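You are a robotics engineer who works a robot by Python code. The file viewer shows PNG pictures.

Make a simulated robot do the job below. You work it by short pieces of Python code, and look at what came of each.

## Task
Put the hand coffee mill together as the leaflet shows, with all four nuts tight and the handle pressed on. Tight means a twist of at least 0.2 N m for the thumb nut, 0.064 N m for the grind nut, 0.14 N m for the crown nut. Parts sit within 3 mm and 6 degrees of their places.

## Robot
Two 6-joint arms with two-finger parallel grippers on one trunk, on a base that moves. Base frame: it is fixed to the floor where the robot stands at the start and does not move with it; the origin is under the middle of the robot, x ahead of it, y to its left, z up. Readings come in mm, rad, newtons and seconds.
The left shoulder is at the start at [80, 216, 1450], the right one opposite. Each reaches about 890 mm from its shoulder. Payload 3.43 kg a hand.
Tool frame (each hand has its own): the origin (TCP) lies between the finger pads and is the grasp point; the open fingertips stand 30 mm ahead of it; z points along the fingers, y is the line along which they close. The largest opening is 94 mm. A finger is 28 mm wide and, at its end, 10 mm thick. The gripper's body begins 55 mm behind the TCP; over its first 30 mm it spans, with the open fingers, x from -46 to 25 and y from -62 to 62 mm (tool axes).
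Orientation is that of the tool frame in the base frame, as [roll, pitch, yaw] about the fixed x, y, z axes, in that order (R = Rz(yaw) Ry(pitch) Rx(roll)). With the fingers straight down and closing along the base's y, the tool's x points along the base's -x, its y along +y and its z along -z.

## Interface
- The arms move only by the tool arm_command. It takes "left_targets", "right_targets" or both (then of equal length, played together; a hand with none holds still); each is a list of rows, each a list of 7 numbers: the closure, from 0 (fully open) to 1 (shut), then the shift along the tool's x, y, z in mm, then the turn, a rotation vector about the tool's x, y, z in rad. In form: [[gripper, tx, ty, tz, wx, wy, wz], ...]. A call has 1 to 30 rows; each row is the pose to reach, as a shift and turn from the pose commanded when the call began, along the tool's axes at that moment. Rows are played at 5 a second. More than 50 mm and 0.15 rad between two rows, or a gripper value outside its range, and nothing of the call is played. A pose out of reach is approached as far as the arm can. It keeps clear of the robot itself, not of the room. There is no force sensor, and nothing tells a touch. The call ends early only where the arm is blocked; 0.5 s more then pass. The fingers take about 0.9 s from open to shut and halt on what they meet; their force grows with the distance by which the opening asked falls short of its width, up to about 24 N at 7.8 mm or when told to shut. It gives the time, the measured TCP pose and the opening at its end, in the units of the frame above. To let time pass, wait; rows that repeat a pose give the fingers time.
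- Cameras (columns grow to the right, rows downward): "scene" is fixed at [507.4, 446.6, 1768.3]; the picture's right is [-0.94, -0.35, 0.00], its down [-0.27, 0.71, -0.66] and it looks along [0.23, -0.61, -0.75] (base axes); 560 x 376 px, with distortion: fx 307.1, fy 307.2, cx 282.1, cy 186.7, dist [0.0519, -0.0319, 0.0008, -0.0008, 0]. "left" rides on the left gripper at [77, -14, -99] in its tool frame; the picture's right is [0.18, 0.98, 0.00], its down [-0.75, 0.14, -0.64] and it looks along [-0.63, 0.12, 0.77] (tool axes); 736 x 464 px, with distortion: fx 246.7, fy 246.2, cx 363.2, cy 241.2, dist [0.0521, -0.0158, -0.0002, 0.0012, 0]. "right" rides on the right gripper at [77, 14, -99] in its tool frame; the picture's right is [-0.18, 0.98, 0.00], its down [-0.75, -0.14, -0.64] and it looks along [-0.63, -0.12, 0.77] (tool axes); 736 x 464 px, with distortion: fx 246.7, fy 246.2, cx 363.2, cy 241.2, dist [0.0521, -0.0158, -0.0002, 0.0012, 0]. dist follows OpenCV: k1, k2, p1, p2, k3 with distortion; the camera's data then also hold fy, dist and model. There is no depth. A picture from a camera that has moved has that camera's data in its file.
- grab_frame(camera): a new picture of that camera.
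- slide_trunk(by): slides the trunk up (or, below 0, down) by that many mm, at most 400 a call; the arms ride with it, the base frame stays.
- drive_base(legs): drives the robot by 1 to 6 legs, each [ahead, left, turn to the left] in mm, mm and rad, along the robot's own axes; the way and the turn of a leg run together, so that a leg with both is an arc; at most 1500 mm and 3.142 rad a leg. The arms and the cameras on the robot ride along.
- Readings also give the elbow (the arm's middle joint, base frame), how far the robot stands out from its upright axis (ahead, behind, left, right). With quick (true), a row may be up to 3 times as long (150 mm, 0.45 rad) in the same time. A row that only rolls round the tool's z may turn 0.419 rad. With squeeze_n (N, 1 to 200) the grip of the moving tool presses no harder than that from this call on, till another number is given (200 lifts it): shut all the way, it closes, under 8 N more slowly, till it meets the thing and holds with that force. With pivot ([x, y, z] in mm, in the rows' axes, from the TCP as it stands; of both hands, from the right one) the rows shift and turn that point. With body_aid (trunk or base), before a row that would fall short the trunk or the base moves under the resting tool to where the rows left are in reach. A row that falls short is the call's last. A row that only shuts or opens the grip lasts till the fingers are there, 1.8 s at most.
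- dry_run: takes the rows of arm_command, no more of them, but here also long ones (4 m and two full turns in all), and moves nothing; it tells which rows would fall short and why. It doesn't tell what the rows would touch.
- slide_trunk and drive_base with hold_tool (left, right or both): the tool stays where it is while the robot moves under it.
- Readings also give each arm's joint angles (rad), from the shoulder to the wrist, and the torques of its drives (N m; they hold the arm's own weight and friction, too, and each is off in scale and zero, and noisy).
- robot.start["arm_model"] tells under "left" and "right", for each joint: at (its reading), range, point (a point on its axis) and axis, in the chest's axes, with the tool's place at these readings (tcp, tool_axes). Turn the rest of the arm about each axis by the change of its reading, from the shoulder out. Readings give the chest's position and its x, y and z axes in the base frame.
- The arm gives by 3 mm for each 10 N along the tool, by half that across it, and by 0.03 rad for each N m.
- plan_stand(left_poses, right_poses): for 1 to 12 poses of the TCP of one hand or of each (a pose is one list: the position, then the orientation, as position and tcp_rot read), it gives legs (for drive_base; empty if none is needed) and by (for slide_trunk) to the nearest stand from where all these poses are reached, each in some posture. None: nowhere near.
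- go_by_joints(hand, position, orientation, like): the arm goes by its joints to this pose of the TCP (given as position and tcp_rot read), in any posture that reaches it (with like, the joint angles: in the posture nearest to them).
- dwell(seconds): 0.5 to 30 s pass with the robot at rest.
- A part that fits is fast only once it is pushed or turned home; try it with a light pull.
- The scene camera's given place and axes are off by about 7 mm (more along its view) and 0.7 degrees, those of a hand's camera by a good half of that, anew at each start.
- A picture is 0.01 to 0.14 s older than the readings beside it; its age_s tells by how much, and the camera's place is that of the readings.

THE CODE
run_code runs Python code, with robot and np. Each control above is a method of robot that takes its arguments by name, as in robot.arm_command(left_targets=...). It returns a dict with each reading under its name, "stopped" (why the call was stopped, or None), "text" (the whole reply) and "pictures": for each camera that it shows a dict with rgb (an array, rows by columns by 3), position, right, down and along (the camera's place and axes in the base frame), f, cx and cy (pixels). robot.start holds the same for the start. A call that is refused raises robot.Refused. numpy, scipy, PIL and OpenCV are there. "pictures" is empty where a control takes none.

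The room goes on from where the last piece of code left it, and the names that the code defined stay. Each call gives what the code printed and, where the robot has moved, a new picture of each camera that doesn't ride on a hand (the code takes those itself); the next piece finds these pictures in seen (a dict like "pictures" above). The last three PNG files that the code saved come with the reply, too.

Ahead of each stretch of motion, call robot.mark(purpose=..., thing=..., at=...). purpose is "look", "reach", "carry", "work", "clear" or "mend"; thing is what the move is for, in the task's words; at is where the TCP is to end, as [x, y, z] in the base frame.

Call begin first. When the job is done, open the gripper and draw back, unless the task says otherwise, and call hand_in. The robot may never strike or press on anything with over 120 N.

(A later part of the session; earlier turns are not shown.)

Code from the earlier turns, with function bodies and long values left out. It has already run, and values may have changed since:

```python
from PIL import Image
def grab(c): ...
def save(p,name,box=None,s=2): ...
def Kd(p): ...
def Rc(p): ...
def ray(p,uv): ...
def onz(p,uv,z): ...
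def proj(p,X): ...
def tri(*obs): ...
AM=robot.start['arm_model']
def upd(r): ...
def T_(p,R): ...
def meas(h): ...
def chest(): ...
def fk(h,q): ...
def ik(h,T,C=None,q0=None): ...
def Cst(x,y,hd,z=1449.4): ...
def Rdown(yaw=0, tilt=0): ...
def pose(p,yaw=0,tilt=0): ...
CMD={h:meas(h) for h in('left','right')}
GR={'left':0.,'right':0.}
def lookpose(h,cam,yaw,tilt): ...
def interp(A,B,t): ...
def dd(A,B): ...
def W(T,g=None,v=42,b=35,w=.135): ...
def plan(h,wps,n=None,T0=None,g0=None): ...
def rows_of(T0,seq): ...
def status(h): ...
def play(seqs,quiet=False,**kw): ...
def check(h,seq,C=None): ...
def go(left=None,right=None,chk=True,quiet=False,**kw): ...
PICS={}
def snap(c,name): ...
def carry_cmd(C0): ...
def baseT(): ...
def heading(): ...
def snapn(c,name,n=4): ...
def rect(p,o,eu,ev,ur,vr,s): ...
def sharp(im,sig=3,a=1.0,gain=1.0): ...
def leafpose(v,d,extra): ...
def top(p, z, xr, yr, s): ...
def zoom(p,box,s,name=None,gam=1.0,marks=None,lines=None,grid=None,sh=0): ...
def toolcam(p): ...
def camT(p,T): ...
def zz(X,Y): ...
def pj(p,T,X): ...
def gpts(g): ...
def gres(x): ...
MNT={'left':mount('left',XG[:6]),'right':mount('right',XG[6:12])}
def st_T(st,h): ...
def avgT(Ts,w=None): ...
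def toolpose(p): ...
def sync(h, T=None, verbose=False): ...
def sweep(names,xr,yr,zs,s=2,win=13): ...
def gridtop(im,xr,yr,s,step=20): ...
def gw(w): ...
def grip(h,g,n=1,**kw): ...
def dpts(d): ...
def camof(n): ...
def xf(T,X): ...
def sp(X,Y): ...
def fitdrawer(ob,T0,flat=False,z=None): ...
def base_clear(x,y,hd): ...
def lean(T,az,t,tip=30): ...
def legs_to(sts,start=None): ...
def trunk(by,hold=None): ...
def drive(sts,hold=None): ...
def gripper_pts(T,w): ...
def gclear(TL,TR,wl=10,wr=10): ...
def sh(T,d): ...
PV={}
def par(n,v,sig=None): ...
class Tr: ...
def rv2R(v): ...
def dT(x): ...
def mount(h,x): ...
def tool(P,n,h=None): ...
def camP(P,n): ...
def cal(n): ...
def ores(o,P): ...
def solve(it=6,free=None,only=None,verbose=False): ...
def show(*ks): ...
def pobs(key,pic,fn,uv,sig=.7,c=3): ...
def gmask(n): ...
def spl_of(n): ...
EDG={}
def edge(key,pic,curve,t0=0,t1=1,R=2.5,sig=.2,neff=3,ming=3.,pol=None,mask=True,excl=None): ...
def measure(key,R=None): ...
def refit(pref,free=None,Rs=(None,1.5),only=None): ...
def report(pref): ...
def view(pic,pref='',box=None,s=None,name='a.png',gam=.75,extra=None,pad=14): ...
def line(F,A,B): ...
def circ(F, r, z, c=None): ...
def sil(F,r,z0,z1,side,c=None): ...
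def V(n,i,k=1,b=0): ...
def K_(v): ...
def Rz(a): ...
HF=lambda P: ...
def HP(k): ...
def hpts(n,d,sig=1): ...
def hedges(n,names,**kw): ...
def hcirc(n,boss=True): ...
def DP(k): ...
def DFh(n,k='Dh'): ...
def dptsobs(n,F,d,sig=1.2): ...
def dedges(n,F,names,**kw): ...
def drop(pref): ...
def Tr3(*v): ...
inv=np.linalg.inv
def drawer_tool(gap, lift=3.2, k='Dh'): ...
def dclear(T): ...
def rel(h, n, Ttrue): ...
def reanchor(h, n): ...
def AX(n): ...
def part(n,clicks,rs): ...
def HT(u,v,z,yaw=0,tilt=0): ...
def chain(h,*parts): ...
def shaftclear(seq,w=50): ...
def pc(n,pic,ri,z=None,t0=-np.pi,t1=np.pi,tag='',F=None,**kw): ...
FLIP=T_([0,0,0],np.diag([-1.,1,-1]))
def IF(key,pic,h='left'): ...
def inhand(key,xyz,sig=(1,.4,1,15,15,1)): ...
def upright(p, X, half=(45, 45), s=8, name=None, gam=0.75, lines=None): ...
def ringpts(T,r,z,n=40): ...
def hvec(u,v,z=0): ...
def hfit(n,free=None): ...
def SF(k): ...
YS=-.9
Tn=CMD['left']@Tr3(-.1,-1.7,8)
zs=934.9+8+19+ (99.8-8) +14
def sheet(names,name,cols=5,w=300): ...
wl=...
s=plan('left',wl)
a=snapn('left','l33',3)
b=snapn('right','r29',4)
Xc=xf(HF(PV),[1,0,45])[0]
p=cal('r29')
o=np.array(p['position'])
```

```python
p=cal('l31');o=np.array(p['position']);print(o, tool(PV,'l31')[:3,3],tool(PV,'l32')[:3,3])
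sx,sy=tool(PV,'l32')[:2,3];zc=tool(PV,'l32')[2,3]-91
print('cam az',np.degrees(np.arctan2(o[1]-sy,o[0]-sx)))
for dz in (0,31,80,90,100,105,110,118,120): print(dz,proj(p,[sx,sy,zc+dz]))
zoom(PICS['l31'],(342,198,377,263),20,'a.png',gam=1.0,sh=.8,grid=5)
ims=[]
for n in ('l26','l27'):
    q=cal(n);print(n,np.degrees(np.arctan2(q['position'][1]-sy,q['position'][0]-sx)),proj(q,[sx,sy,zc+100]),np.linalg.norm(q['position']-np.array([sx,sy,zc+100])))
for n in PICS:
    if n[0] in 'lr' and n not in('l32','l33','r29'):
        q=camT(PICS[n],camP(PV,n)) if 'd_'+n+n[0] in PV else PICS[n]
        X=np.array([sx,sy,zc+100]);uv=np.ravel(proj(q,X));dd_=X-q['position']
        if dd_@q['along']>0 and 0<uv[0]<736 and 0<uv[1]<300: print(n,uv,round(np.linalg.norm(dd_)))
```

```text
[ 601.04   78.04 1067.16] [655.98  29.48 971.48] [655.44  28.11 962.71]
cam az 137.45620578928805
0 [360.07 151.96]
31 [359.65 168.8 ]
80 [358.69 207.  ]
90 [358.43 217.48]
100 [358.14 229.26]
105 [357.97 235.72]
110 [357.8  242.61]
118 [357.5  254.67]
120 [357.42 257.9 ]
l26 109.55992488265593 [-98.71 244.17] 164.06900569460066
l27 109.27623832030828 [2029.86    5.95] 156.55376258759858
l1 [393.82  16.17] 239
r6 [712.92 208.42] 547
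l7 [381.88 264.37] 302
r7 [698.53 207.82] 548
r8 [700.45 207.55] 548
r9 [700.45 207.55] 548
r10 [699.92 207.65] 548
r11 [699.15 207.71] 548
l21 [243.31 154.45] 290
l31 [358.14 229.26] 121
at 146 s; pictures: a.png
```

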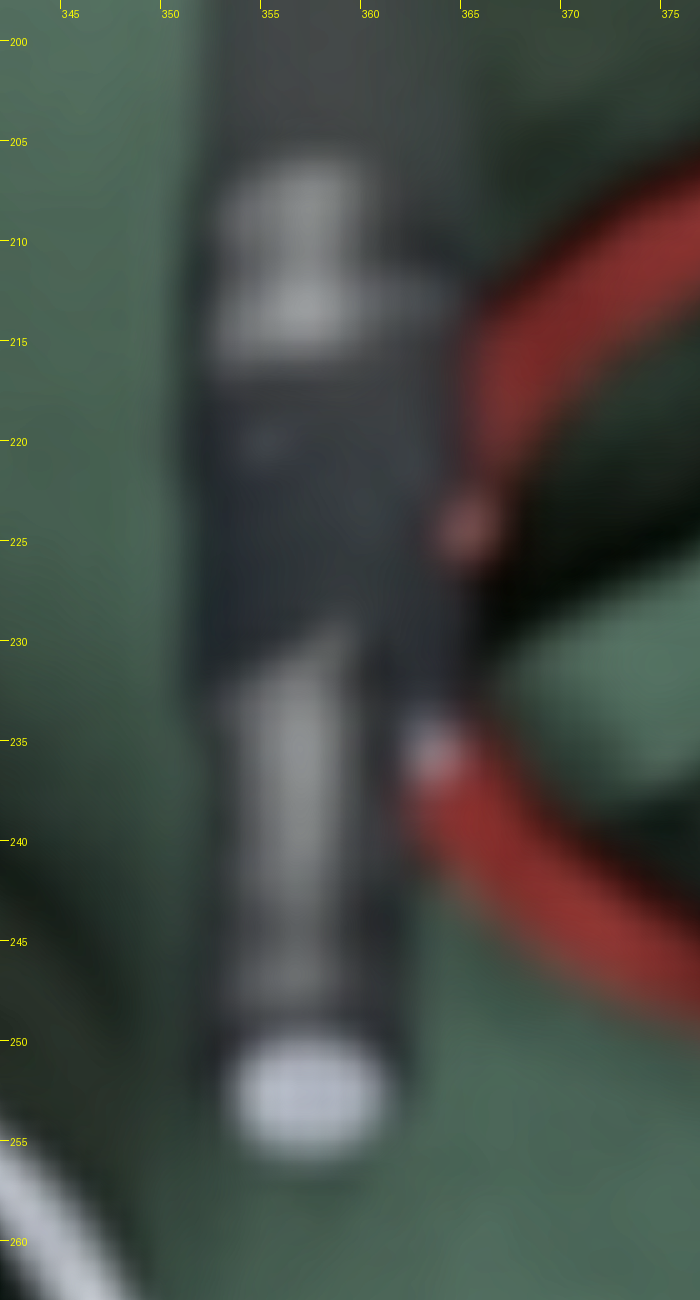

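```python
p=cal('l31')
for dz in (102,103,104):
    P=np.array([onz(p,uv,zc+dz) for uv in ((359.3,229.3),(363.7,235.6),(352.3,233.0))])[:,:2]-[sx,sy]
    print(dz,P.round(2).tolist(),np.linalg.norm(P,axis=1),np.degrees(np.arctan2(P[:,1],P[:,0])))
print(np.degrees(np.arctan2(*(P[1]-P[0])[::-1])),np.degrees(np.arctan2(*(P[2]-P[0])[::-1])),np.degrees(np.arctan2(*(P[2]-P[1])[::-1])))
def sq(a,hs,z): 
    c=np.array([[1,1],[-1,1],[-1,-1],[1,-1],[1,1]])*hs;c=np.vstack([np.linspace(c[i],c[i+1],12) for i in range(4)])
    return np.c_[c@Rz(np.radians(a))[:2,:2].T+[sx,sy],np.full(len(c),z)]
ims=[zoom(PICS['l31'],(346,212,372,244),16,None,gam=.8,sh=.8,lines=[proj(p,sq(a,2.6,zc+103))]) for a in (-8,7,22,52)]
S=Image.new('RGB',(sum(i.width for i in ims),ims[0].height));x=0
for i in ims:S.paste(i,(x,0));x+=i.width
S.save('a.png')
```

```text
102 [[-0.76, 1.45], [3.57, 0.52], [-1.26, -2.61]] [1.64 3.61 2.9 ] [ 117.57    8.22 -115.78]
103 [[-1.33, 1.97], [2.95, 1.04], [-1.83, -2.05]] [2.38 3.13 2.75] [ 124.06   19.5  -131.75]
104 [[-1.91, 2.49], [2.33, 1.57], [-2.4, -1.49]] [3.14 2.81 2.82] [ 127.44   34.03 -148.18]
-12.19911444324704 -97.06719029057301 -147.07423306764773
at 146 s; pictures: a.png
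```

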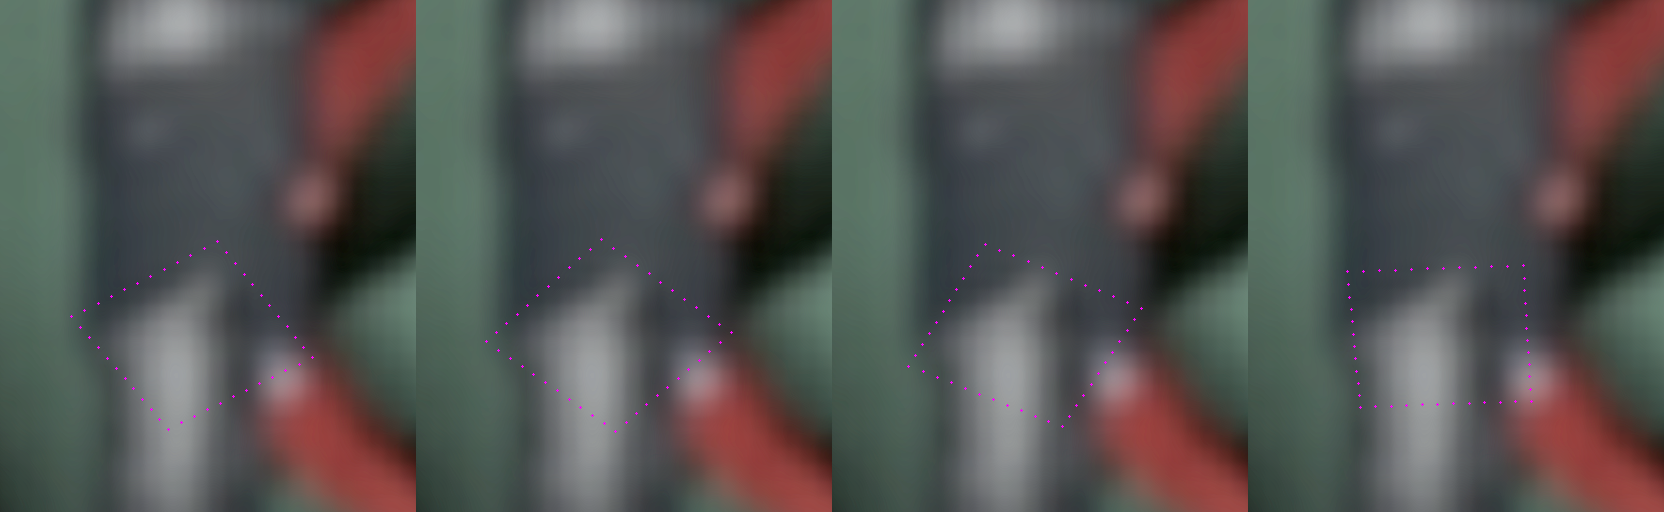

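```python
inhand('Ishaft',[0,0,91],sig=(1.5,.6,1.5,15,15,1));par('Rshaft',[4,8,3.9],[.3,.3,.3])
F=IF('Ishaft','l33')
for sd in (1,-1):
    edge(f'Sh_r29_stub{sd}','r29',sil(F,V('Rshaft',2),K_(-8),K_(-18),sd),R=2.5,mask=False)
    edge(f'Sh_r29_rd{sd}','r29',sil(F,V('Rshaft',0),K_(33),K_(55),sd),R=2.5,mask=False,ming=1.5)
    edge(f'Sh_l33_col{sd}','l33',circ(F,V('Rshaft',1),K_(-1.5)),sd*1.1,sd*2.0,R=2.5,mask=False)
edge('Sh_r29_end','r29',circ(F,V('Rshaft',2),K_(-19)),-.9,.9,R=2,mask=False,sig=1.)
edge('Sh_r29_colb','r29',circ(F,V('Rshaft',1),K_(-3)),-1.2,1.2,R=2,mask=False,sig=1.)
for n in ('l33','r29'):
    edge(f'Sh_{n}_bush',n,circ(SF('Sbush'),V('Rbush',0),K_(0)),*((-1.3,1.3) if n=='l33' else (1.6,4.7)),R=2,mask=False)
for sd in (1,-1): edge(f'Sh_r29_bsil{sd}','r29',sil(SF('Sbush'),V('Rbush',0),K_(-1),K_(-7),sd),R=2,mask=False)
refit('Sh_',free=['Ishaft','Rshaft','d_l33l','d_r29r'])
show('Ishaft','Rshaft','d_l33l','d_r29r');report('Sh_')
print('stub end in housing frame',xf(inv(HF(PV))@F(PV),[[0,0,-19],[0,0,0],[0,0,90]]))
view('r29','Sh_',name='a.png');view('l33','Sh_',name='b.png')
```

```text
Ishaft [ 0.35 -0.08 90.32 -1.12  1.12 -0.  ] +- [ 0.12  0.08  0.34 13.03  6.67  1.  ]
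Rshaft [3.96 8.24 3.92] +- [0.04 0.07 0.04]
d_l33l [-1.14  0.25 -0.82 -0.29 -0.69  0.  ] +- [0.18 0.21 0.18 1.32 1.34 1.06]
d_r29r [ 0.02  0.38  0.18  0.06 -0.54  0.16] +- [0.26 0.21 0.26 1.09 1.03 1.06]
Sh_r29_stub1:8 +0.01/0.11 | Sh_r29_rd1:22 -0.01/0.55 | Sh_l33_col1:6 -0.04/0.13 | Sh_r29_stub-1:9 +0.02/0.06 | Sh_r29_rd-1:20 +0.01/0.60 | Sh_l33_col-1:6 -0.00/0.36 | Sh_r29_end:9 -0.18/0.10 | Sh_r29_colb:24 +0.15/0.47 | Sh_l33_bush:20 -0.09/0.12 | Sh_r29_bush:32 -0.10/0.38 | Sh_r29_bsil1:6 -0.02/0.12 | Sh_r29_bsil-1:6 +0.04/0.46
stub end in housing frame [[ -0.95  -1.78  22.31]
 [ -1.02  -1.81  41.31]
 [ -1.37  -1.95 131.31]]
at 146 s; pictures: a.png, b.png
```

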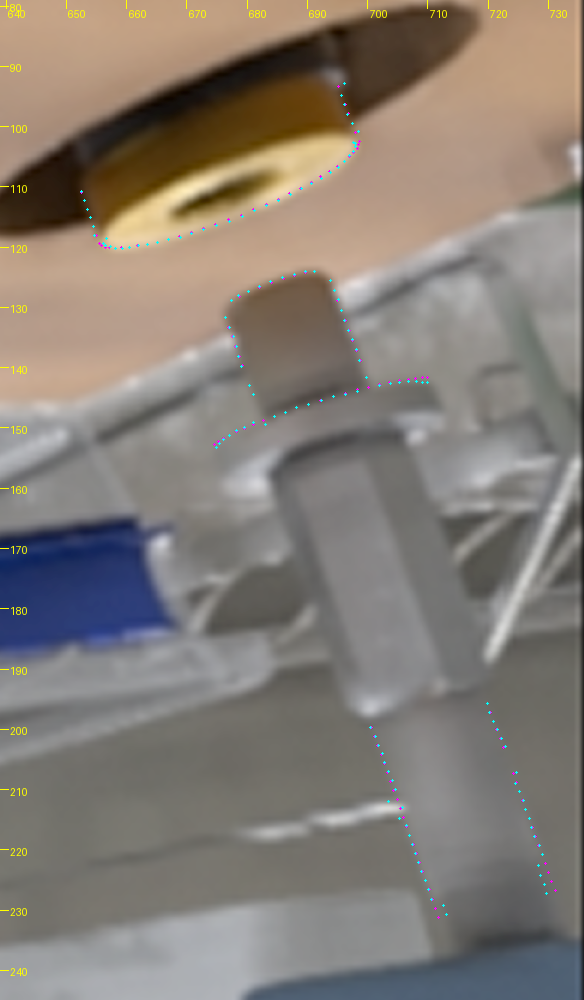

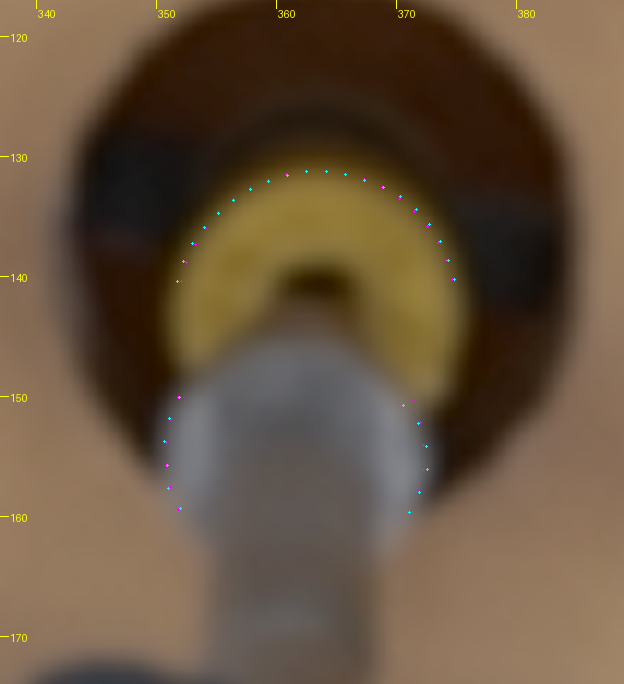

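```python
print(FLIP)
def HW(u,v,z,yaw=0): return HF(PV)@T_([u,v,z],Rz(yaw)[:3,:3])
def forpart(key,u,v,z,yaw=0,tilt=True):
    x=PV[key].copy()
    if not tilt: x[3:]=0
    return HW(u,v,z,yaw)@inv(dT(x)@FLIP)
def partat(key,pic,pts=[[0,0,0]],h='left'):
    T=inv(HF(PV))@IF(key,pic,h)(PV);return xf(T,pts),(T[:2,2]*1000),np.arctan2(T[1,0],T[0,0])
reanchor('left','l33')
AXU,AXV=PV['Sbush'][:2]
T1=forpart('Ishaft',AXU,AXV,8.1+19+3.5,-.772,tilt=False);print(T1)
go(left=[W(T1,w=.2)])
a=snapn('left','l34',3);b=snapn('right','r30',4);b['same']={'left':'l34l'}
hfit('l34');hfit('r30');show('d_l34l','d_r30r')
print(partat('Ishaft','l34',[[0,0,-19]]))
zoom(a,(0,0,736,464),1.6,'a.png')
upright(cal('r30'),Xc,(25,55),9,'b.png')
```

```text
[[-1.  0.  0.  0.]
 [ 0.  1.  0.  0.]
 [ 0.  0. -1.  0.]
 [ 0.  0.  0.  1.]]
[[  -0.45    0.89    0.    756.44]
 [   0.89    0.45    0.   -451.52]
 [   0.      0.     -1.   1055.81]
 [   0.      0.      0.      1.  ]]
Traceback (most recent call last):
  File "code84", line 12, in <module>
    go(left=[W(T1,w=.2)])
    ~~^^^^^^^^^^^^^^^^^^^
  File "code5", line 83, in go
    return play(seqs,quiet=quiet,**kw)
  File "code5", line 60, in play
    r=upd(robot.arm_command(**a,**kw))
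          ~~~~~~~~~~~~~~~~~^^^^^^^^^^
Refused: row 2 steps farther than a row can; nothing moved
at 146 s; pictures: scene
```

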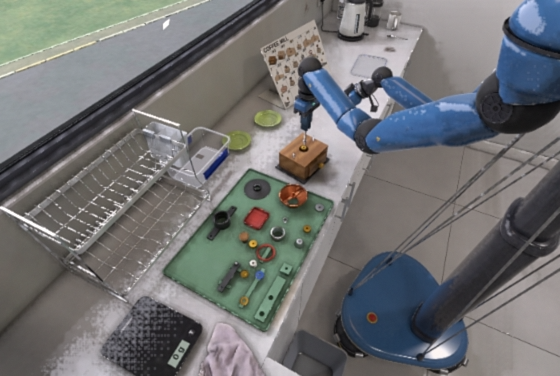

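```python
go(left=[W(T1,w=.14)])
a=snapn('left','l34',3);b=snapn('right','r30',4);b['same']={'left':'l34l'}
hfit('l34');hfit('r30');show('d_l34l','d_r30r')
print(partat('Ishaft','l34',[[0,0,-19]]))
zoom(a,(0,0,736,464),1.6,'a.png')
upright(cal('r30'),Xc,(25,55),9,'b.png')
```

```text
t 148.9 left p=[ 755.  -451.9 1057.3] dp=[-1.44 -0.38  1.49] dr=[-2.98  3.63  3.04] w=7.0 q=[-0.35  0.68  0.    1.12  0.01 -1.8  -0.41] chest z 1485.4
d_l34l [-0.43  0.37 -0.39 -0.93 -0.34  0.49] +- [0.2  0.2  0.19 1.33 1.41 1.06]
d_r30r [ 0.13  0.07 -0.02 -0.35 -0.59  0.29] +- [0.3  0.3  0.42 1.23 1.09 1.16]
(array([[ 0.56, -0.02, 12.71]]), array([3.21, 1.3 ]), np.float64(-0.7690956393491146))
at 149 s; pictures: scene, a.png, b.png
```

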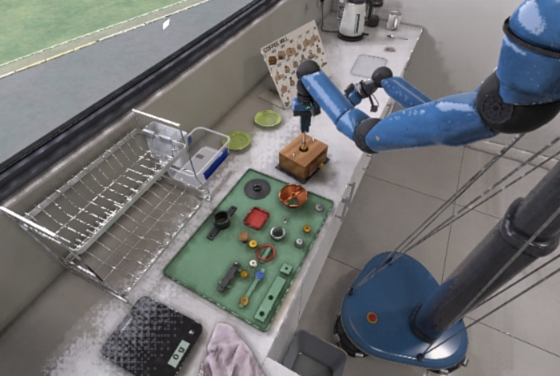

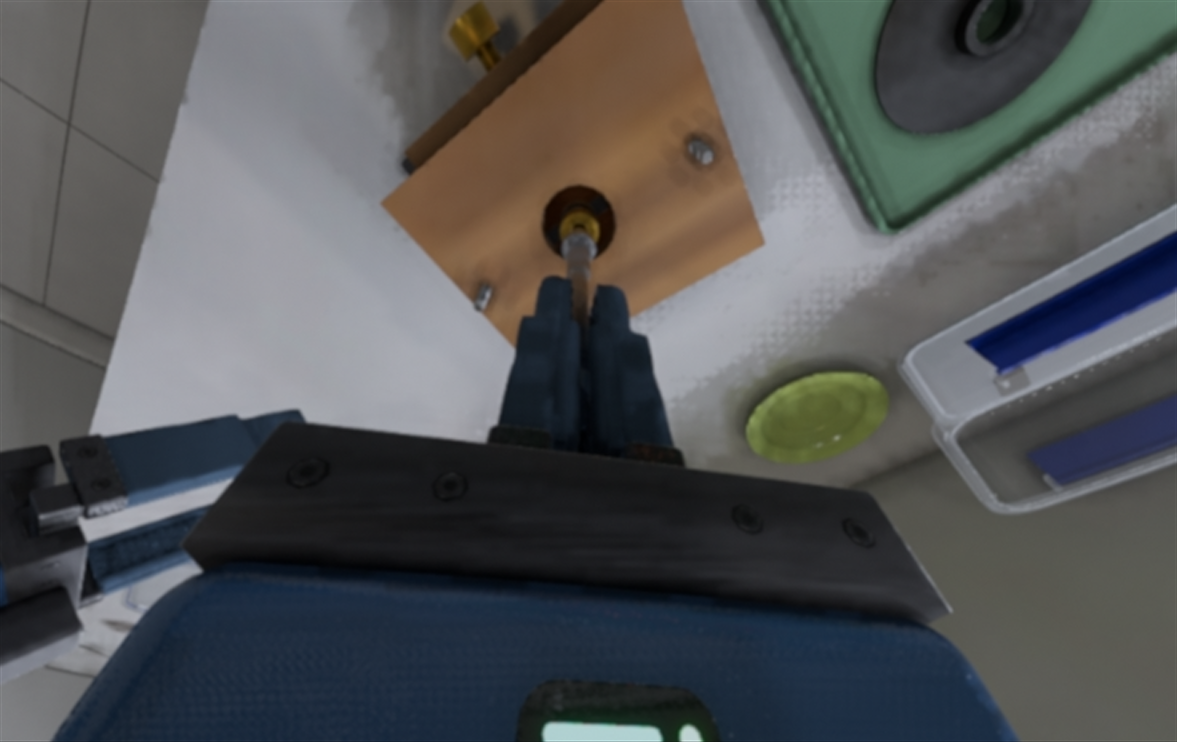

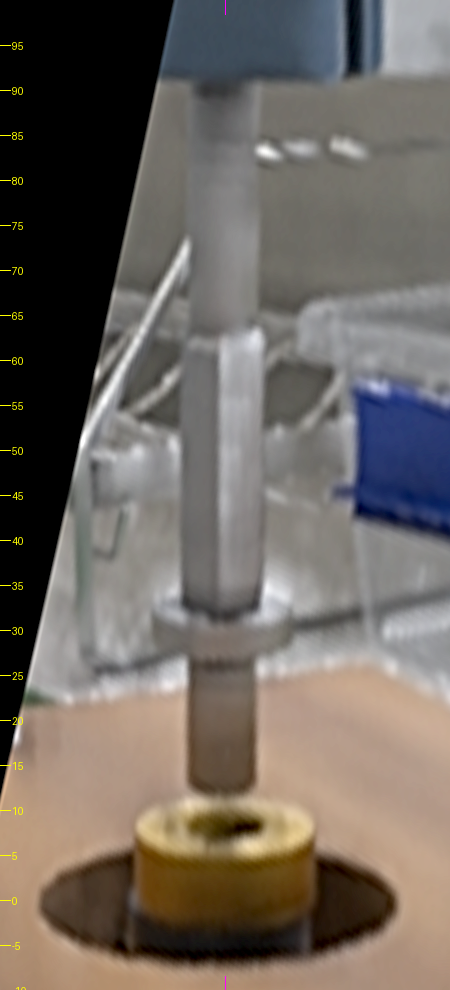

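```python
reanchor('left','l34')
Ta=forpart('Ishaft',AXU,AXV,8.1+19+1,-.772,tilt=False);Tb=forpart('Ishaft',AXU,AXV,8.1+3-2.0,-.772,tilt=False)
Ta[:3,:3]=CMD['left'][:3,:3];Tb[:3,:3]=CMD['left'][:3,:3]
d=(Ta[:3,3]-xf(CMD['left']@dT(PV['Ishaft'])@FLIP,[[0,0,0]])[0])
# keep the orientation, shift so that the stub's end is on the axis
e=xf(HF(PV),[AXU,AXV,0])[0]-xf(CMD['left']@dT(PV['Ishaft'])@FLIP,[[0,0,-19]])[0];print(e)
Ta=sh(CMD['left'],[e[0],e[1],-3]);Tb=sh(CMD['left'],[e[0],e[1],-22.6])
go(left=[W(Ta,v=3,b=1),W(Tb,v=4)])
a=snapn('left','l35',2);b=snapn('right','r31',4);b['same']={'left':'l35l'}
hfit('l35');hfit('r31');show('d_l35l','d_r31r')
print(partat('Ishaft','l35',[[0,0,-19],[0,0,0]]))
upright(cal('r31'),Xc,(25,55),9,'b.png')
```

```text
[  0.5   -0.08 -12.71]
t 150.6 left p=[ 757.1 -452.2 1036.1] dp=[ 0.24 -0.84  1.78] dr=[0.5  0.6  2.13] w=7.0 q=[-0.34  0.68  0.    1.06  0.   -1.74 -0.41] chest z 1485.7
d_l35l [ 0.34  0.63 -1.47 -1.18  0.16  0.43] +- [0.17 0.17 0.17 1.33 1.43 1.02]
d_r31r [-0.52 -0.27 -0.2   0.15 -0.51  1.  ] +- [0.3  0.3  0.42 1.23 1.09 1.16]
(array([[ 1.28,  0.22, -7.51],
       [ 1.35,  0.23, 11.49]]), array([3.47, 0.31]), np.float64(-0.7686164183707042))
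at 151 s; pictures: scene, b.png
```

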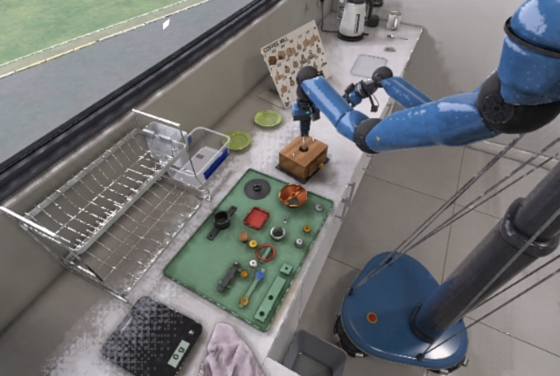

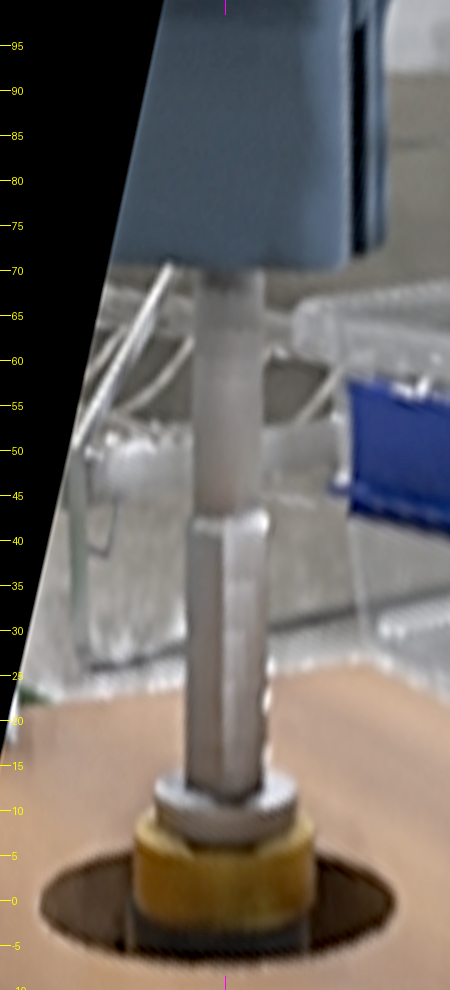

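```python
print(MNT['left'])
zoom(PICS['r12'],(400,60,736,330),4,'a.png',gam=.6)
zoom(PICS['l24'],(0,130,300,464),3,'b.png',gam=.55)
zoom(seen['scene'],(280,50,400,180),8,'c.png',gam=.7)
```

```text
[[  0.19  -0.75  -0.64  71.87]
 [  0.98   0.14   0.12 -12.77]
 [ -0.    -0.65   0.76 -95.92]
 [  0.     0.     0.     1.  ]]
at 151 s; pictures: a.png, b.png, c.png
```

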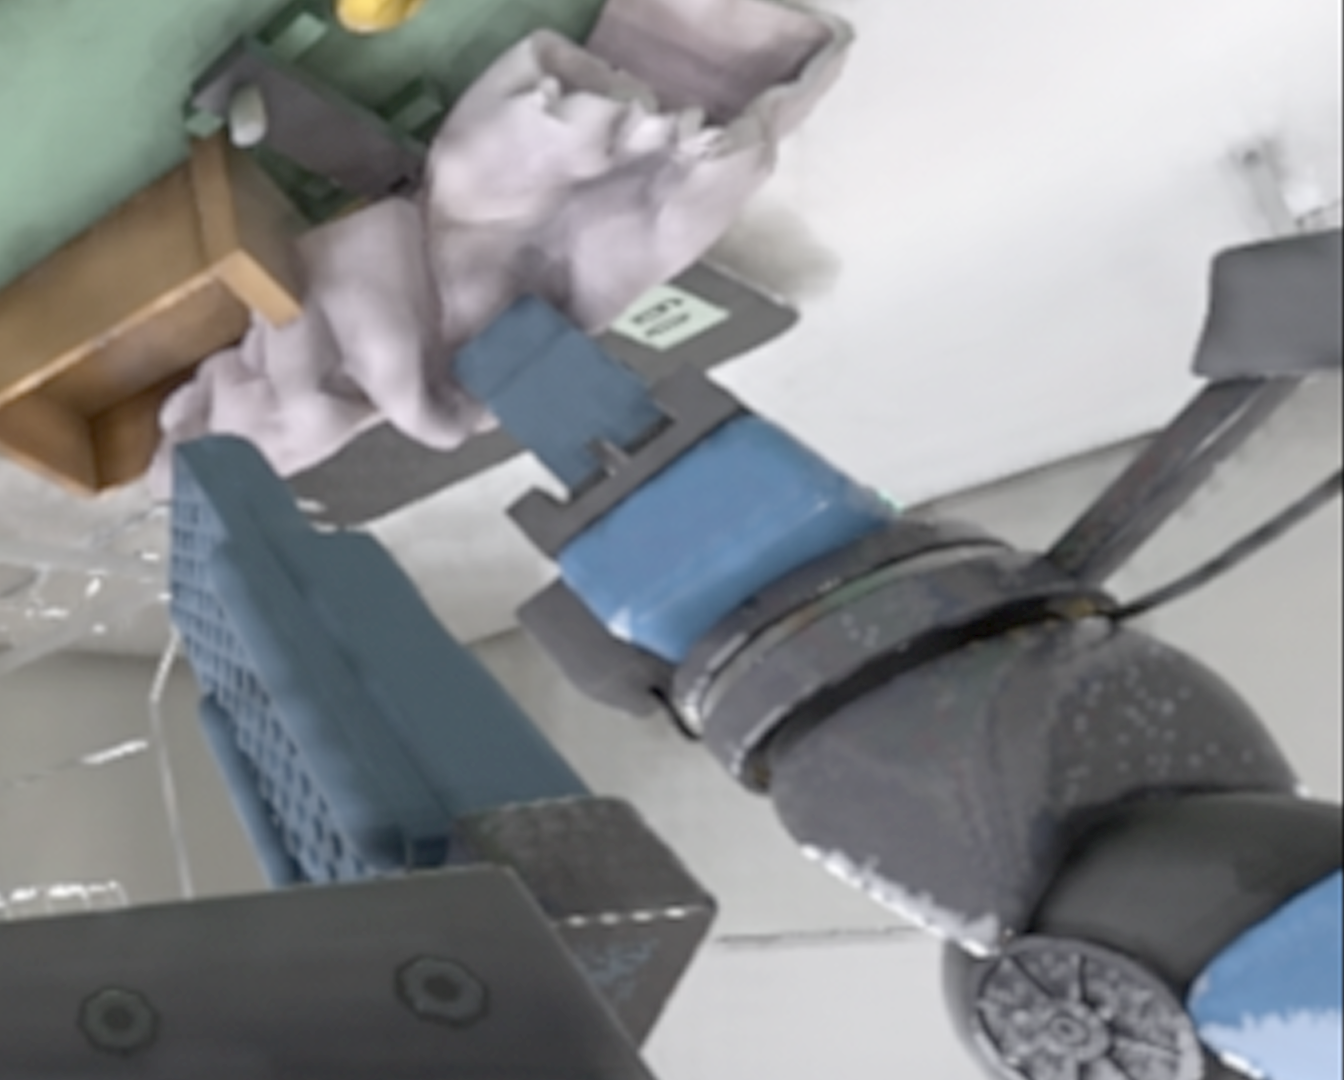

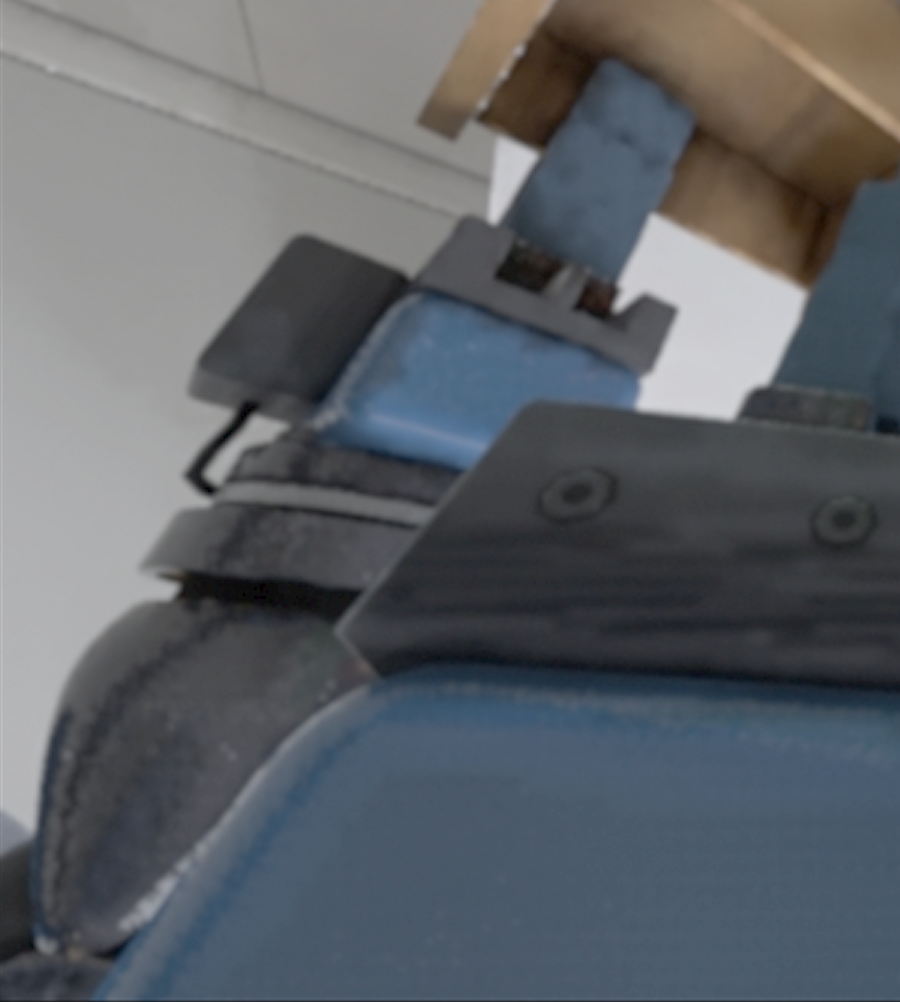

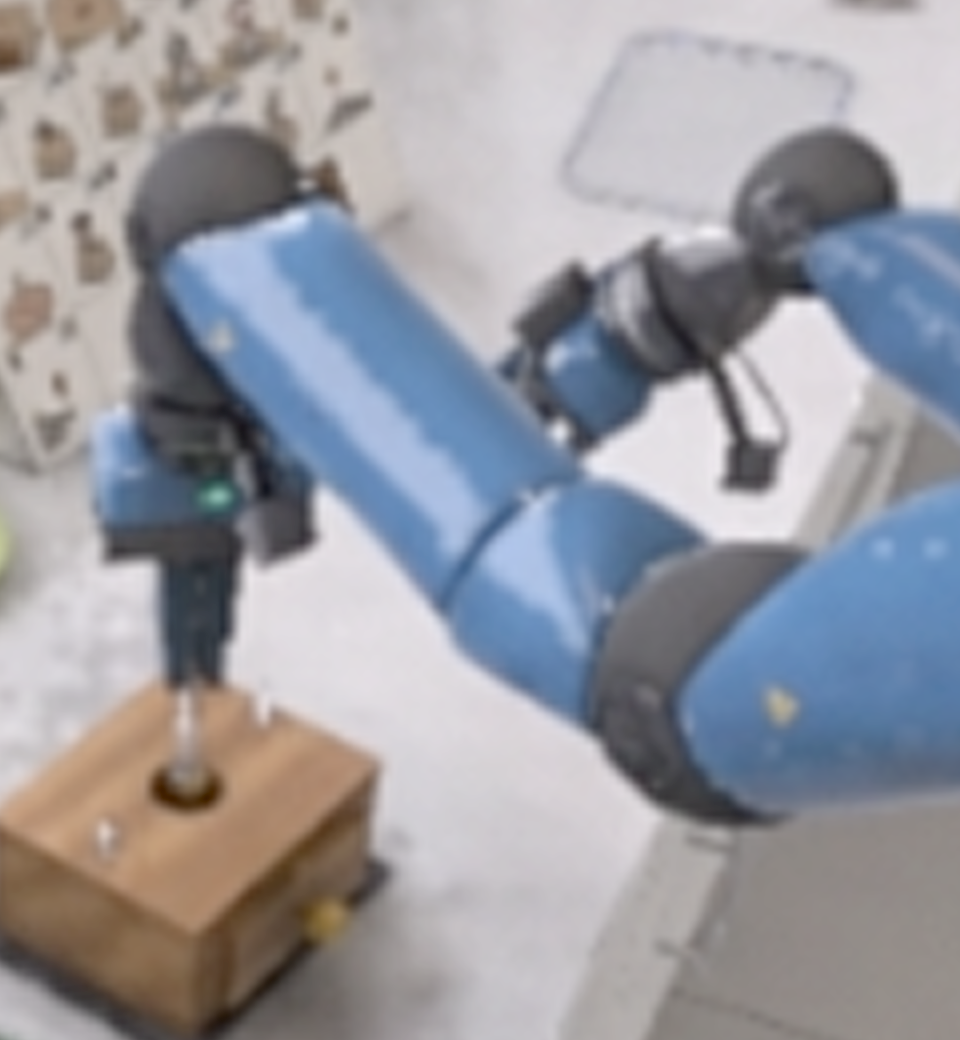

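```python
def gp(X,yaw,tilt,G):
    R=Rdown(yaw,tilt);return T_(np.array(X,float)-R@np.array(G,float),R)
GW=np.array([-7,0,26.]);TL=-.47;MY=-.12
Xb=PV['Pbrass']-[0,0,1.3]
YB=MY-np.pi/2
for nm,T in (('pick',gp(Xb,YB,TL,GW)),('hover',gp(Xb+[0,0,30],YB,TL,GW))):
    print(nm,T[:3,3],ik('left',T,q0=[.5,.7,0,1,0,-1.7,-2.2]))
AXW=xf(HF(PV),[AXU,AXV,0])[0];print(AXW)
for y in (-2.37,-2.0,YB,-1.2,-.7,0):
    for z in (145,12):
        T=gp(AXW+[0,0,z],y,TL,GW);q,e=ik('left',T);print(y,z,q,round(e,1),round(gclear(T,CMD['right']),0) if np.isscalar(gclear(T,CMD['right'])) else gclear(T,CMD['right']))
pr=cal('r31');c0=np.array(pr['position'])
for a in (0,.05,.08,.11):
    R=Rz(a)[:3,:3];q=dict(pr);q.update({k:R@np.array(pr[k]) for k in('right','down','along')})
    print(a,proj(q,xf(HF(PV),[[0,0,0],[0,0,70],[0,0,140],[0,62,20],[0,-62,20],[0,-85,160]])).round(0).tolist())
im=top(cal('l32'),858,(660,840),(20,220),5);Image.fromarray(im).save('a.png')
```

```text
pick [738.84 158.37 886.45] (array([ 0.69,  0.28,  0.  ,  1.16, -0.44, -1.24, -1.94]), np.float64(1.7397749120561366e-13))
hover [738.84 158.37 916.45] (array([ 0.69,  0.26,  0.  ,  1.28, -0.43, -1.34, -1.99]), np.float64(3.5328219870177264e-13))
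[ 756.21 -451.25  934.9 ]
-2.37 145 [-0.52  0.68  0.    1.19 -0.49 -1.87 -1.67] 0.0 112.0
-2.37 12 [-0.52  0.7   0.    0.75 -0.47 -1.49 -1.47] 0.0 53.0
-2.0 145 [-0.5   0.81  0.    0.96 -0.46 -1.93 -1.29] 0.0 116.0
-2.0 12 [-0.5   0.97  0.    0.22 -0.43 -1.39 -1.04] 5.6 59.0
-1.6907963267948967 145 [-0.48  0.93  0.    0.72 -0.38 -1.94 -0.96] 0.0 103.0
-1.6907963267948967 12 [-0.48  0.99  0.    0.22 -0.35 -1.48 -0.8 ] 24.4 55.0
-1.2 145 [-0.42  1.18  0.    0.22 -0.2  -1.81 -0.45] 5.5 101.0
-1.2 12 [-0.42  1.    0.    0.22 -0.19 -1.56 -0.42] 46.0 91.0
-0.7 145 [-0.35  1.19  0.    0.22 -0.01 -1.85 -0.02] 14.3 129.0
-0.7 12 [-0.35  1.01  0.    0.22 -0.01 -1.6  -0.01] 54.2 121.0
0 145 [-0.25  1.13  0.    0.32  0.26 -1.84  0.61] 0.0 157.0
0 12 [-0.25  1.    0.    0.22  0.25 -1.54  0.55] 40.1 137.0
0 [[673.0, 100.0], [705.0, 192.0], [741.0, 296.0], [744.0, 124.0], [608.0, 128.0], [643.0, 350.0]]
0.05 [[644.0, 112.0], [673.0, 199.0], [705.0, 297.0], [709.0, 136.0], [585.0, 137.0], [616.0, 348.0]]
0.08 [[627.0, 119.0], [654.0, 203.0], [685.0, 297.0], [689.0, 143.0], [571.0, 142.0], [601.0, 347.0]]
0.11 [[612.0, 125.0], [637.0, 206.0], [666.0, 298.0], [670.0, 149.0], [559.0, 146.0], [587.0, 347.0]]
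at 151 s; pictures: a.png
```

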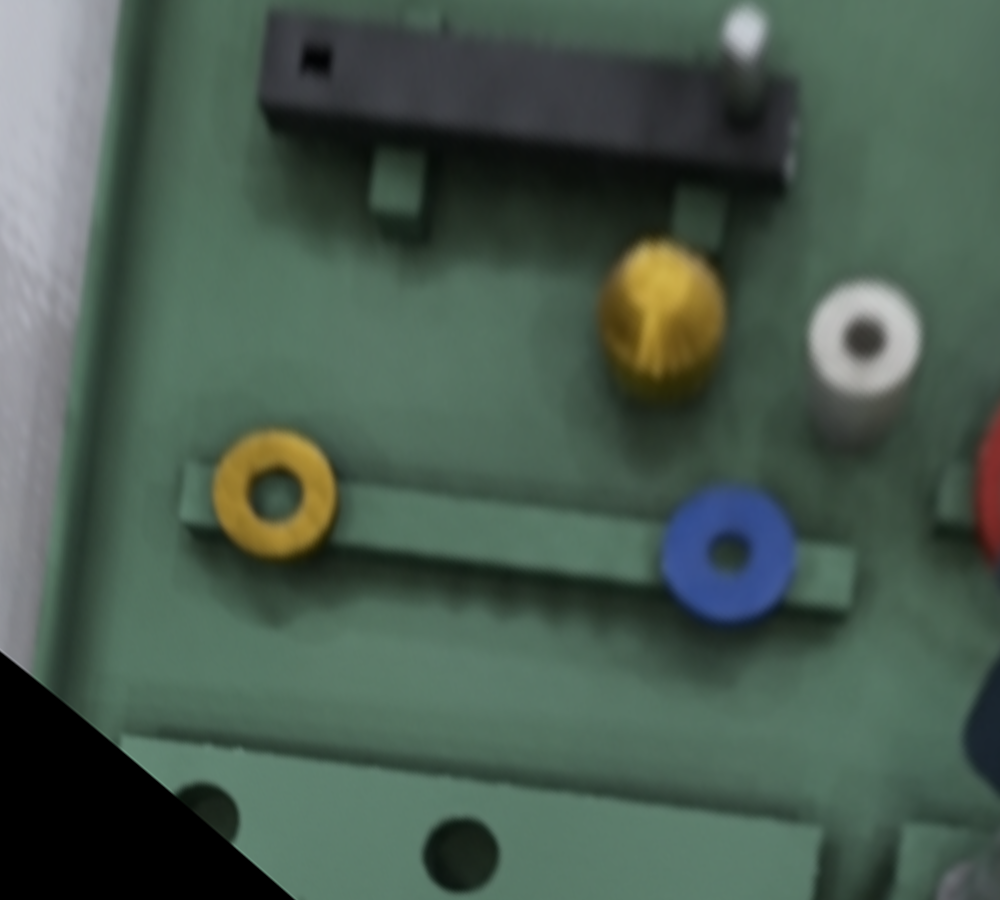

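```python
YB=MY+np.pi/2
for nm,T in (('pick',gp(Xb,YB,TL,GW)),('hover',gp(Xb+[0,0,30],YB,TL,GW))):
    print(nm,T[:3,3],ik('left',T,q0=[.5,.7,0,1,0,-1.7,1]))
for y in (.6,.78,1.1,YB,1.8):
    for z in (150,12):
        T=gp(AXW+[0,0,z],y,TL,GW);q,e=ik('left',T,q0=[-.3,.7,0,1,0,-1.7,1.5]);print(y,z,q,round(e,1),round(gclear(T,CMD['right']),0))
print(np.array(AM['left']['range']))
ex=CMD['left'][:3,0]
Th=gp(Xb+[0,0,30],YB,TL,GW)
wl=[W(sh(CMD['left'],ex*40+[0,0,8]),v=25,b=15),W(pose([790,-250,1030],-.45,-.1),b=90),W(pose([790,20,985],.85,-.35),b=80),W(sh(Th,[0,0,18]),b=20),W(Th,v=18)]
s=chain('left',(gw(40),2),wl);print(len(s),check('left',s))
```

```text
pick [740.16 169.36 886.45] (array([ 1.01,  0.83,  0.  ,  0.22,  0.33, -1.38,  0.67]), np.float64(14.182140026657127))
hover [740.16 169.36 916.45] (array([ 1.01,  0.83,  0.  ,  0.29,  0.32, -1.48,  0.69]), np.float64(3.821411353805033e-12))
0.6 150 [-0.19  0.82  0.    0.94  0.46 -1.95  1.26] 0.0 157.0
0.6 12 [-0.19  0.97  0.    0.22  0.43 -1.4   1.01] 8.0 125.0
0.78 150 [-0.18  0.76  0.    1.07  0.48 -1.92  1.44] 0.0 158.0
0.78 12 [-0.18  0.85  0.    0.46  0.45 -1.46  1.21] 0.0 127.0
1.1 150 [-0.17  0.66  0.    1.26  0.49 -1.86  1.77] 0.0 162.0
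1.1 12 [-0.17  0.65  0.    0.83  0.47 -1.48  1.57] 0.0 136.0
1.4507963267948965 150 [-0.19  0.56  0.    1.43  0.44 -1.77  2.11] 0.0 158.0
1.4507963267948965 12 [-0.19  0.51  0.    1.07  0.44 -1.4   1.94] 0.0 126.0
1.8 150 [-0.22  0.48  0.    1.56  0.33 -1.69  2.46] 0.0 157.0
1.8 12 [-0.23  0.42  0.    1.22  0.34 -1.31  2.33] 0.0 126.0
[[-1.87  1.87]
 [-1.15  2.16]
 [ 0.    0.  ]
 [ 0.03  2.57]
 [-2.86  2.86]
 [-2.01  2.01]
 [-3.    3.  ]]
25 (np.float64(1.57914270231377e-10), 9, array([ 1.01,  0.83,  0.  ,  0.29,  0.32, -1.48,  0.69]))
at 151 s; pictures: none, as the robot has not moved
```

```python
YB=MY-np.pi/2
def pan(T,a,dz=0):
    c=xf(T,MNT['right'][:3,3])[0];R=Rz(a)[:3,:3];return T_(c+R@(T[:3,3]-c)+[0,0,dz],R@T[:3,:3])
TR2=pan(CMD['right'],.075)
for y in (-2.37,-2.7,-3.0):
    for z in (150,12):
        T=gp(AXW+[0,0,z],y,TL,GW);q,e=ik('left',T,q0=[-.5,.7,0,1,-.4,-1.7,-1.8]);print(y,z,q,round(e,1),round(gclear(T,TR2),0))
Th=gp(Xb+[0,0,30],YB,TL,GW)
wl=[W(sh(CMD['left'],ex*42+[0,0,8]),v=25,b=15),W(pose([760,-200,1020],-1.3,-.15),b=120),W(sh(Th,[0,-15,40]),b=35),W(Th,v=20)]
s=chain('left',(gw(40),3),wl);print(len(s),check('left',s))
sr=[(CMD['right'],GR['right'])]*6+plan('right',[W(TR2)],6);print(check('right',sr))
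assert check('left',s)[0]<1
robot.mark(purpose='reach',thing='brass washer',at=[float(x) for x in gp(Xb,YB,TL,GW)[:3,3]])
play({'left':s,'right':sr})
a=snapn('left','l36',3);b=snapn('right','r32',4);hfit('r32');show('d_r32r')
zoom(a,(0,0,736,464),1.6,'a.png')
upright(cal('r32'),xf(HF(PV),[1,0,65])[0],(25,75),8,'b.png')
```

```text
-2.37 150 [-0.52  0.69  0.    1.2  -0.49 -1.88 -1.67] 0.0 111.0
-2.37 12 [-0.52  0.7   0.    0.75 -0.47 -1.49 -1.47] 0.0 51.0
-2.7 150 [-0.51  0.59  0.    1.38 -0.46 -1.8  -2.  ] 0.0 97.0
-2.7 12 [-0.51  0.55  0.    1.   -0.45 -1.43 -1.82] 0.0 58.0
-3.0 150 [-0.49  0.52  0.    1.51 -0.39 -1.73 -2.3 ] 0.0 98.0
-3.0 12 [-0.49  0.46  0.    1.16 -0.39 -1.35 -2.14] 0.0 93.0
22 (np.float64(1.07713392163903e-11), 0, array([ 0.69,  0.26,  0.  ,  1.28, -0.43, -1.34, -1.99]))
(np.float64(1.1054046713820628e-12), 9, array([ 0.1 ,  0.15,  0.  ,  1.65,  0.33, -1.16, -0.5 ]))
t 156.9 left p=[739.5 156.9 919.1] dp=[ 0.66 -1.47  2.65] dr=[ 1.92 -0.76 -1.07] w=39.9 q=[ 0.69  0.26  0.    1.29 -0.43 -1.34 -1.99] chest z 1486.1
t 156.9 right p=[ 671.3 -666.6 1015.4] dp=[-1.09 -0.54 -0.94] dr=[1.14 2.03 3.65] w=93.8 q=[ 0.11  0.14  0.    1.66  0.33 -1.17 -0.5 ] chest z 1486.1
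d_r32r [-0.03  0.32 -0.39 -0.4  -0.01  0.14] +- [0.3  0.29 0.42 1.26 1.09 1.18]
at 157 s; pictures: scene, a.png, b.png
```

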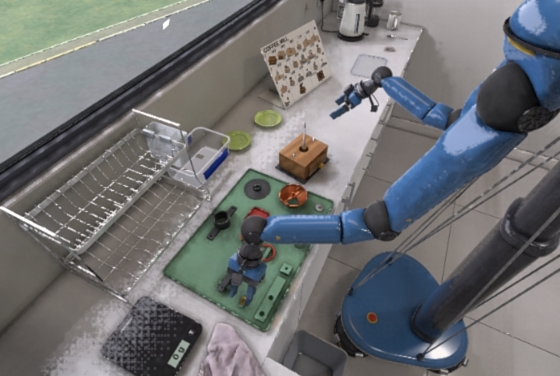

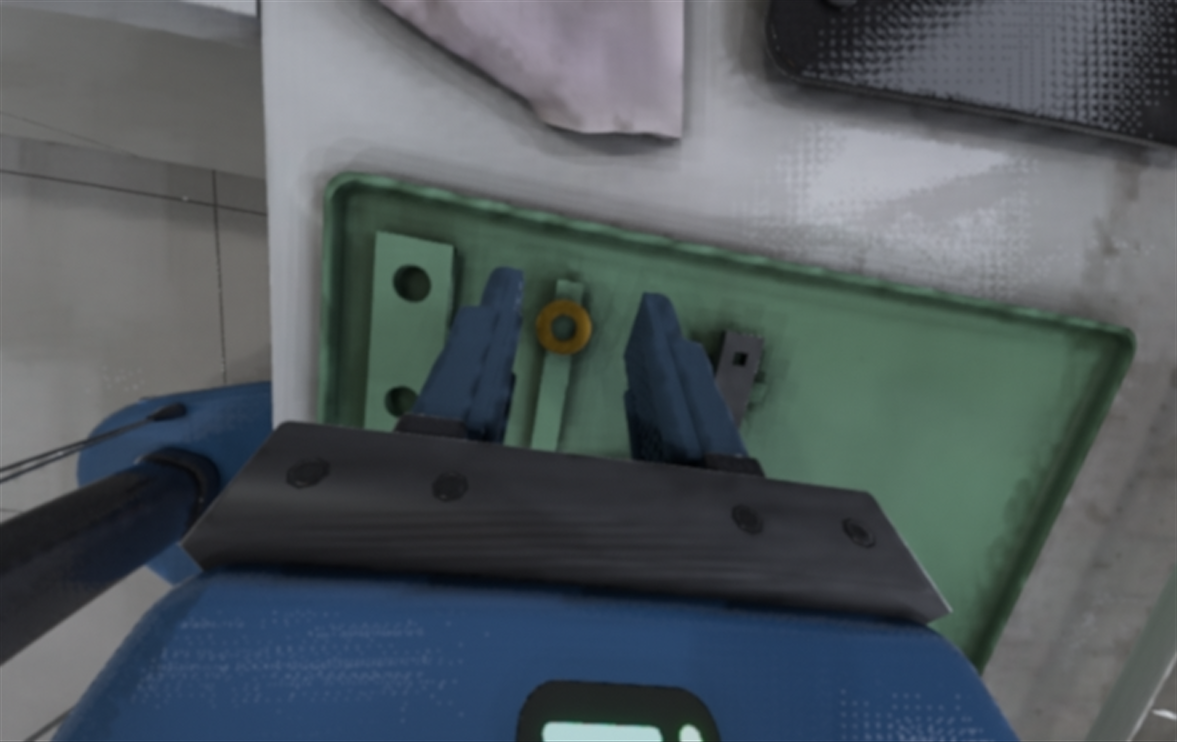

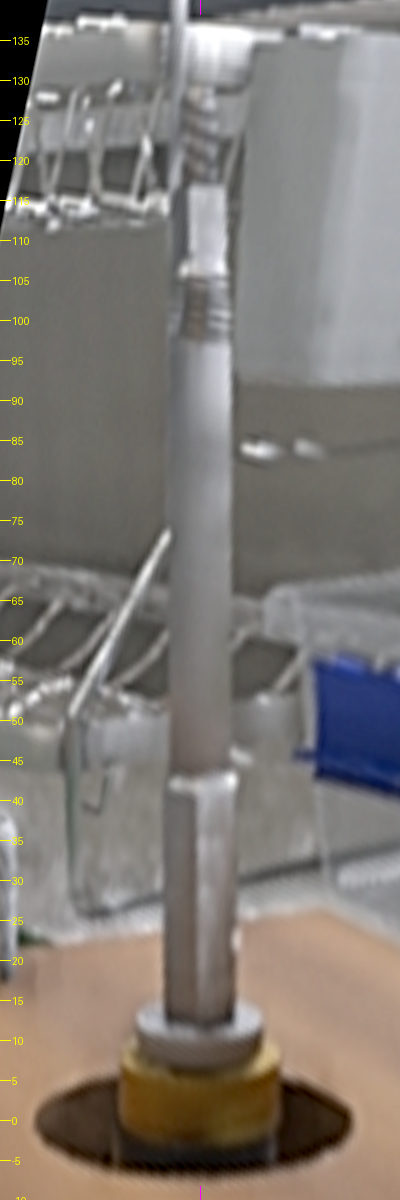

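```python
print([k for k in EDG if k.startswith('C_')])
tool(PV,'l36');tool(PV,'l32');tool(PV,'l31')
pc('brass','l36',0,R=4);pc('brass','l36',1,R=3)
for n in ('l31','l32'):
    pc('brass',n,0,t0=1.6,t1=4.7,R=3);pc('brass',n,1,t0=-1.5,t1=1.5,R=2.5)
refit('C_brass',free=['Pbrass','Rbrass','d_l36l','d_l31l','d_l32l'])
show('Pbrass','Rbrass','d_l36l','d_l31l','d_l32l');report('C_brass')
view('l36','C_brass',name='a.png');view('l32','C_brass',name='b.png')
```

```text
['C_bush_l26_0', 'C_bush_l26_1', 'C_bush_l22_0', 'C_bush_l22_1', 'C_bush_l1_0', 'C_bush_l1_1', 'C_brass_l26_0', 'C_brass_l26_1', 'C_brass_l22_0', 'C_brass_l22_1', 'C_brass_r12_0', 'C_brass_r12_1', 'C_bush_l27_0', 'C_bush_l27_1', 'C_bush_l28_0', 'C_bush_l28_1', 'C_bush_r26_bot', 'C_bush_r26_s-1', 'C_bush_r26_s1', 'C_bush_l30_0', 'C_bush_l30_1', 'C_bush_r28_0', 'C_bush_r28_s-1', 'C_bush_r28_s1']
Pbrass [739.52 163.86 861.65] +- [0.09 0.07 0.11]
Rbrass [12.1   5.69] +- [0.04 0.04]
d_l36l [-0.46  0.95 -0.18 -0.31 -0.18 -0.13] +- [0.29 0.14 0.45 1.49 1.49 1.5 ]
d_l31l [ 0.12  0.55 -0.4  -0.66  0.24  0.07] +- [0.26 0.4  0.47 1.36 1.44 1.41]
d_l32l [-0.1   0.38 -0.24 -0.35  0.08  0.22] +- [0.26 0.4  0.46 1.36 1.45 1.41]
C_brass_l26_0:31 -0.03/0.18 | C_brass_l26_1:12 +0.28/0.25 | C_brass_l22_0:31 +0.12/0.35 | C_brass_l22_1:9 +0.35/0.19 | C_brass_r12_0:34 +0.00/0.51 | C_brass_r12_1:11 +0.04/0.17 | C_brass_l36_0:50 +0.02/0.22 | C_brass_l36_1:33 -0.24/0.24 | C_brass_l31_0:38 +0.01/0.16 | C_brass_l31_1:17 -0.01/0.13 | C_brass_l32_0:39 -0.02/0.13 | C_brass_l32_1:18 -0.06/0.13
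at 157 s; pictures: a.png, b.png
```

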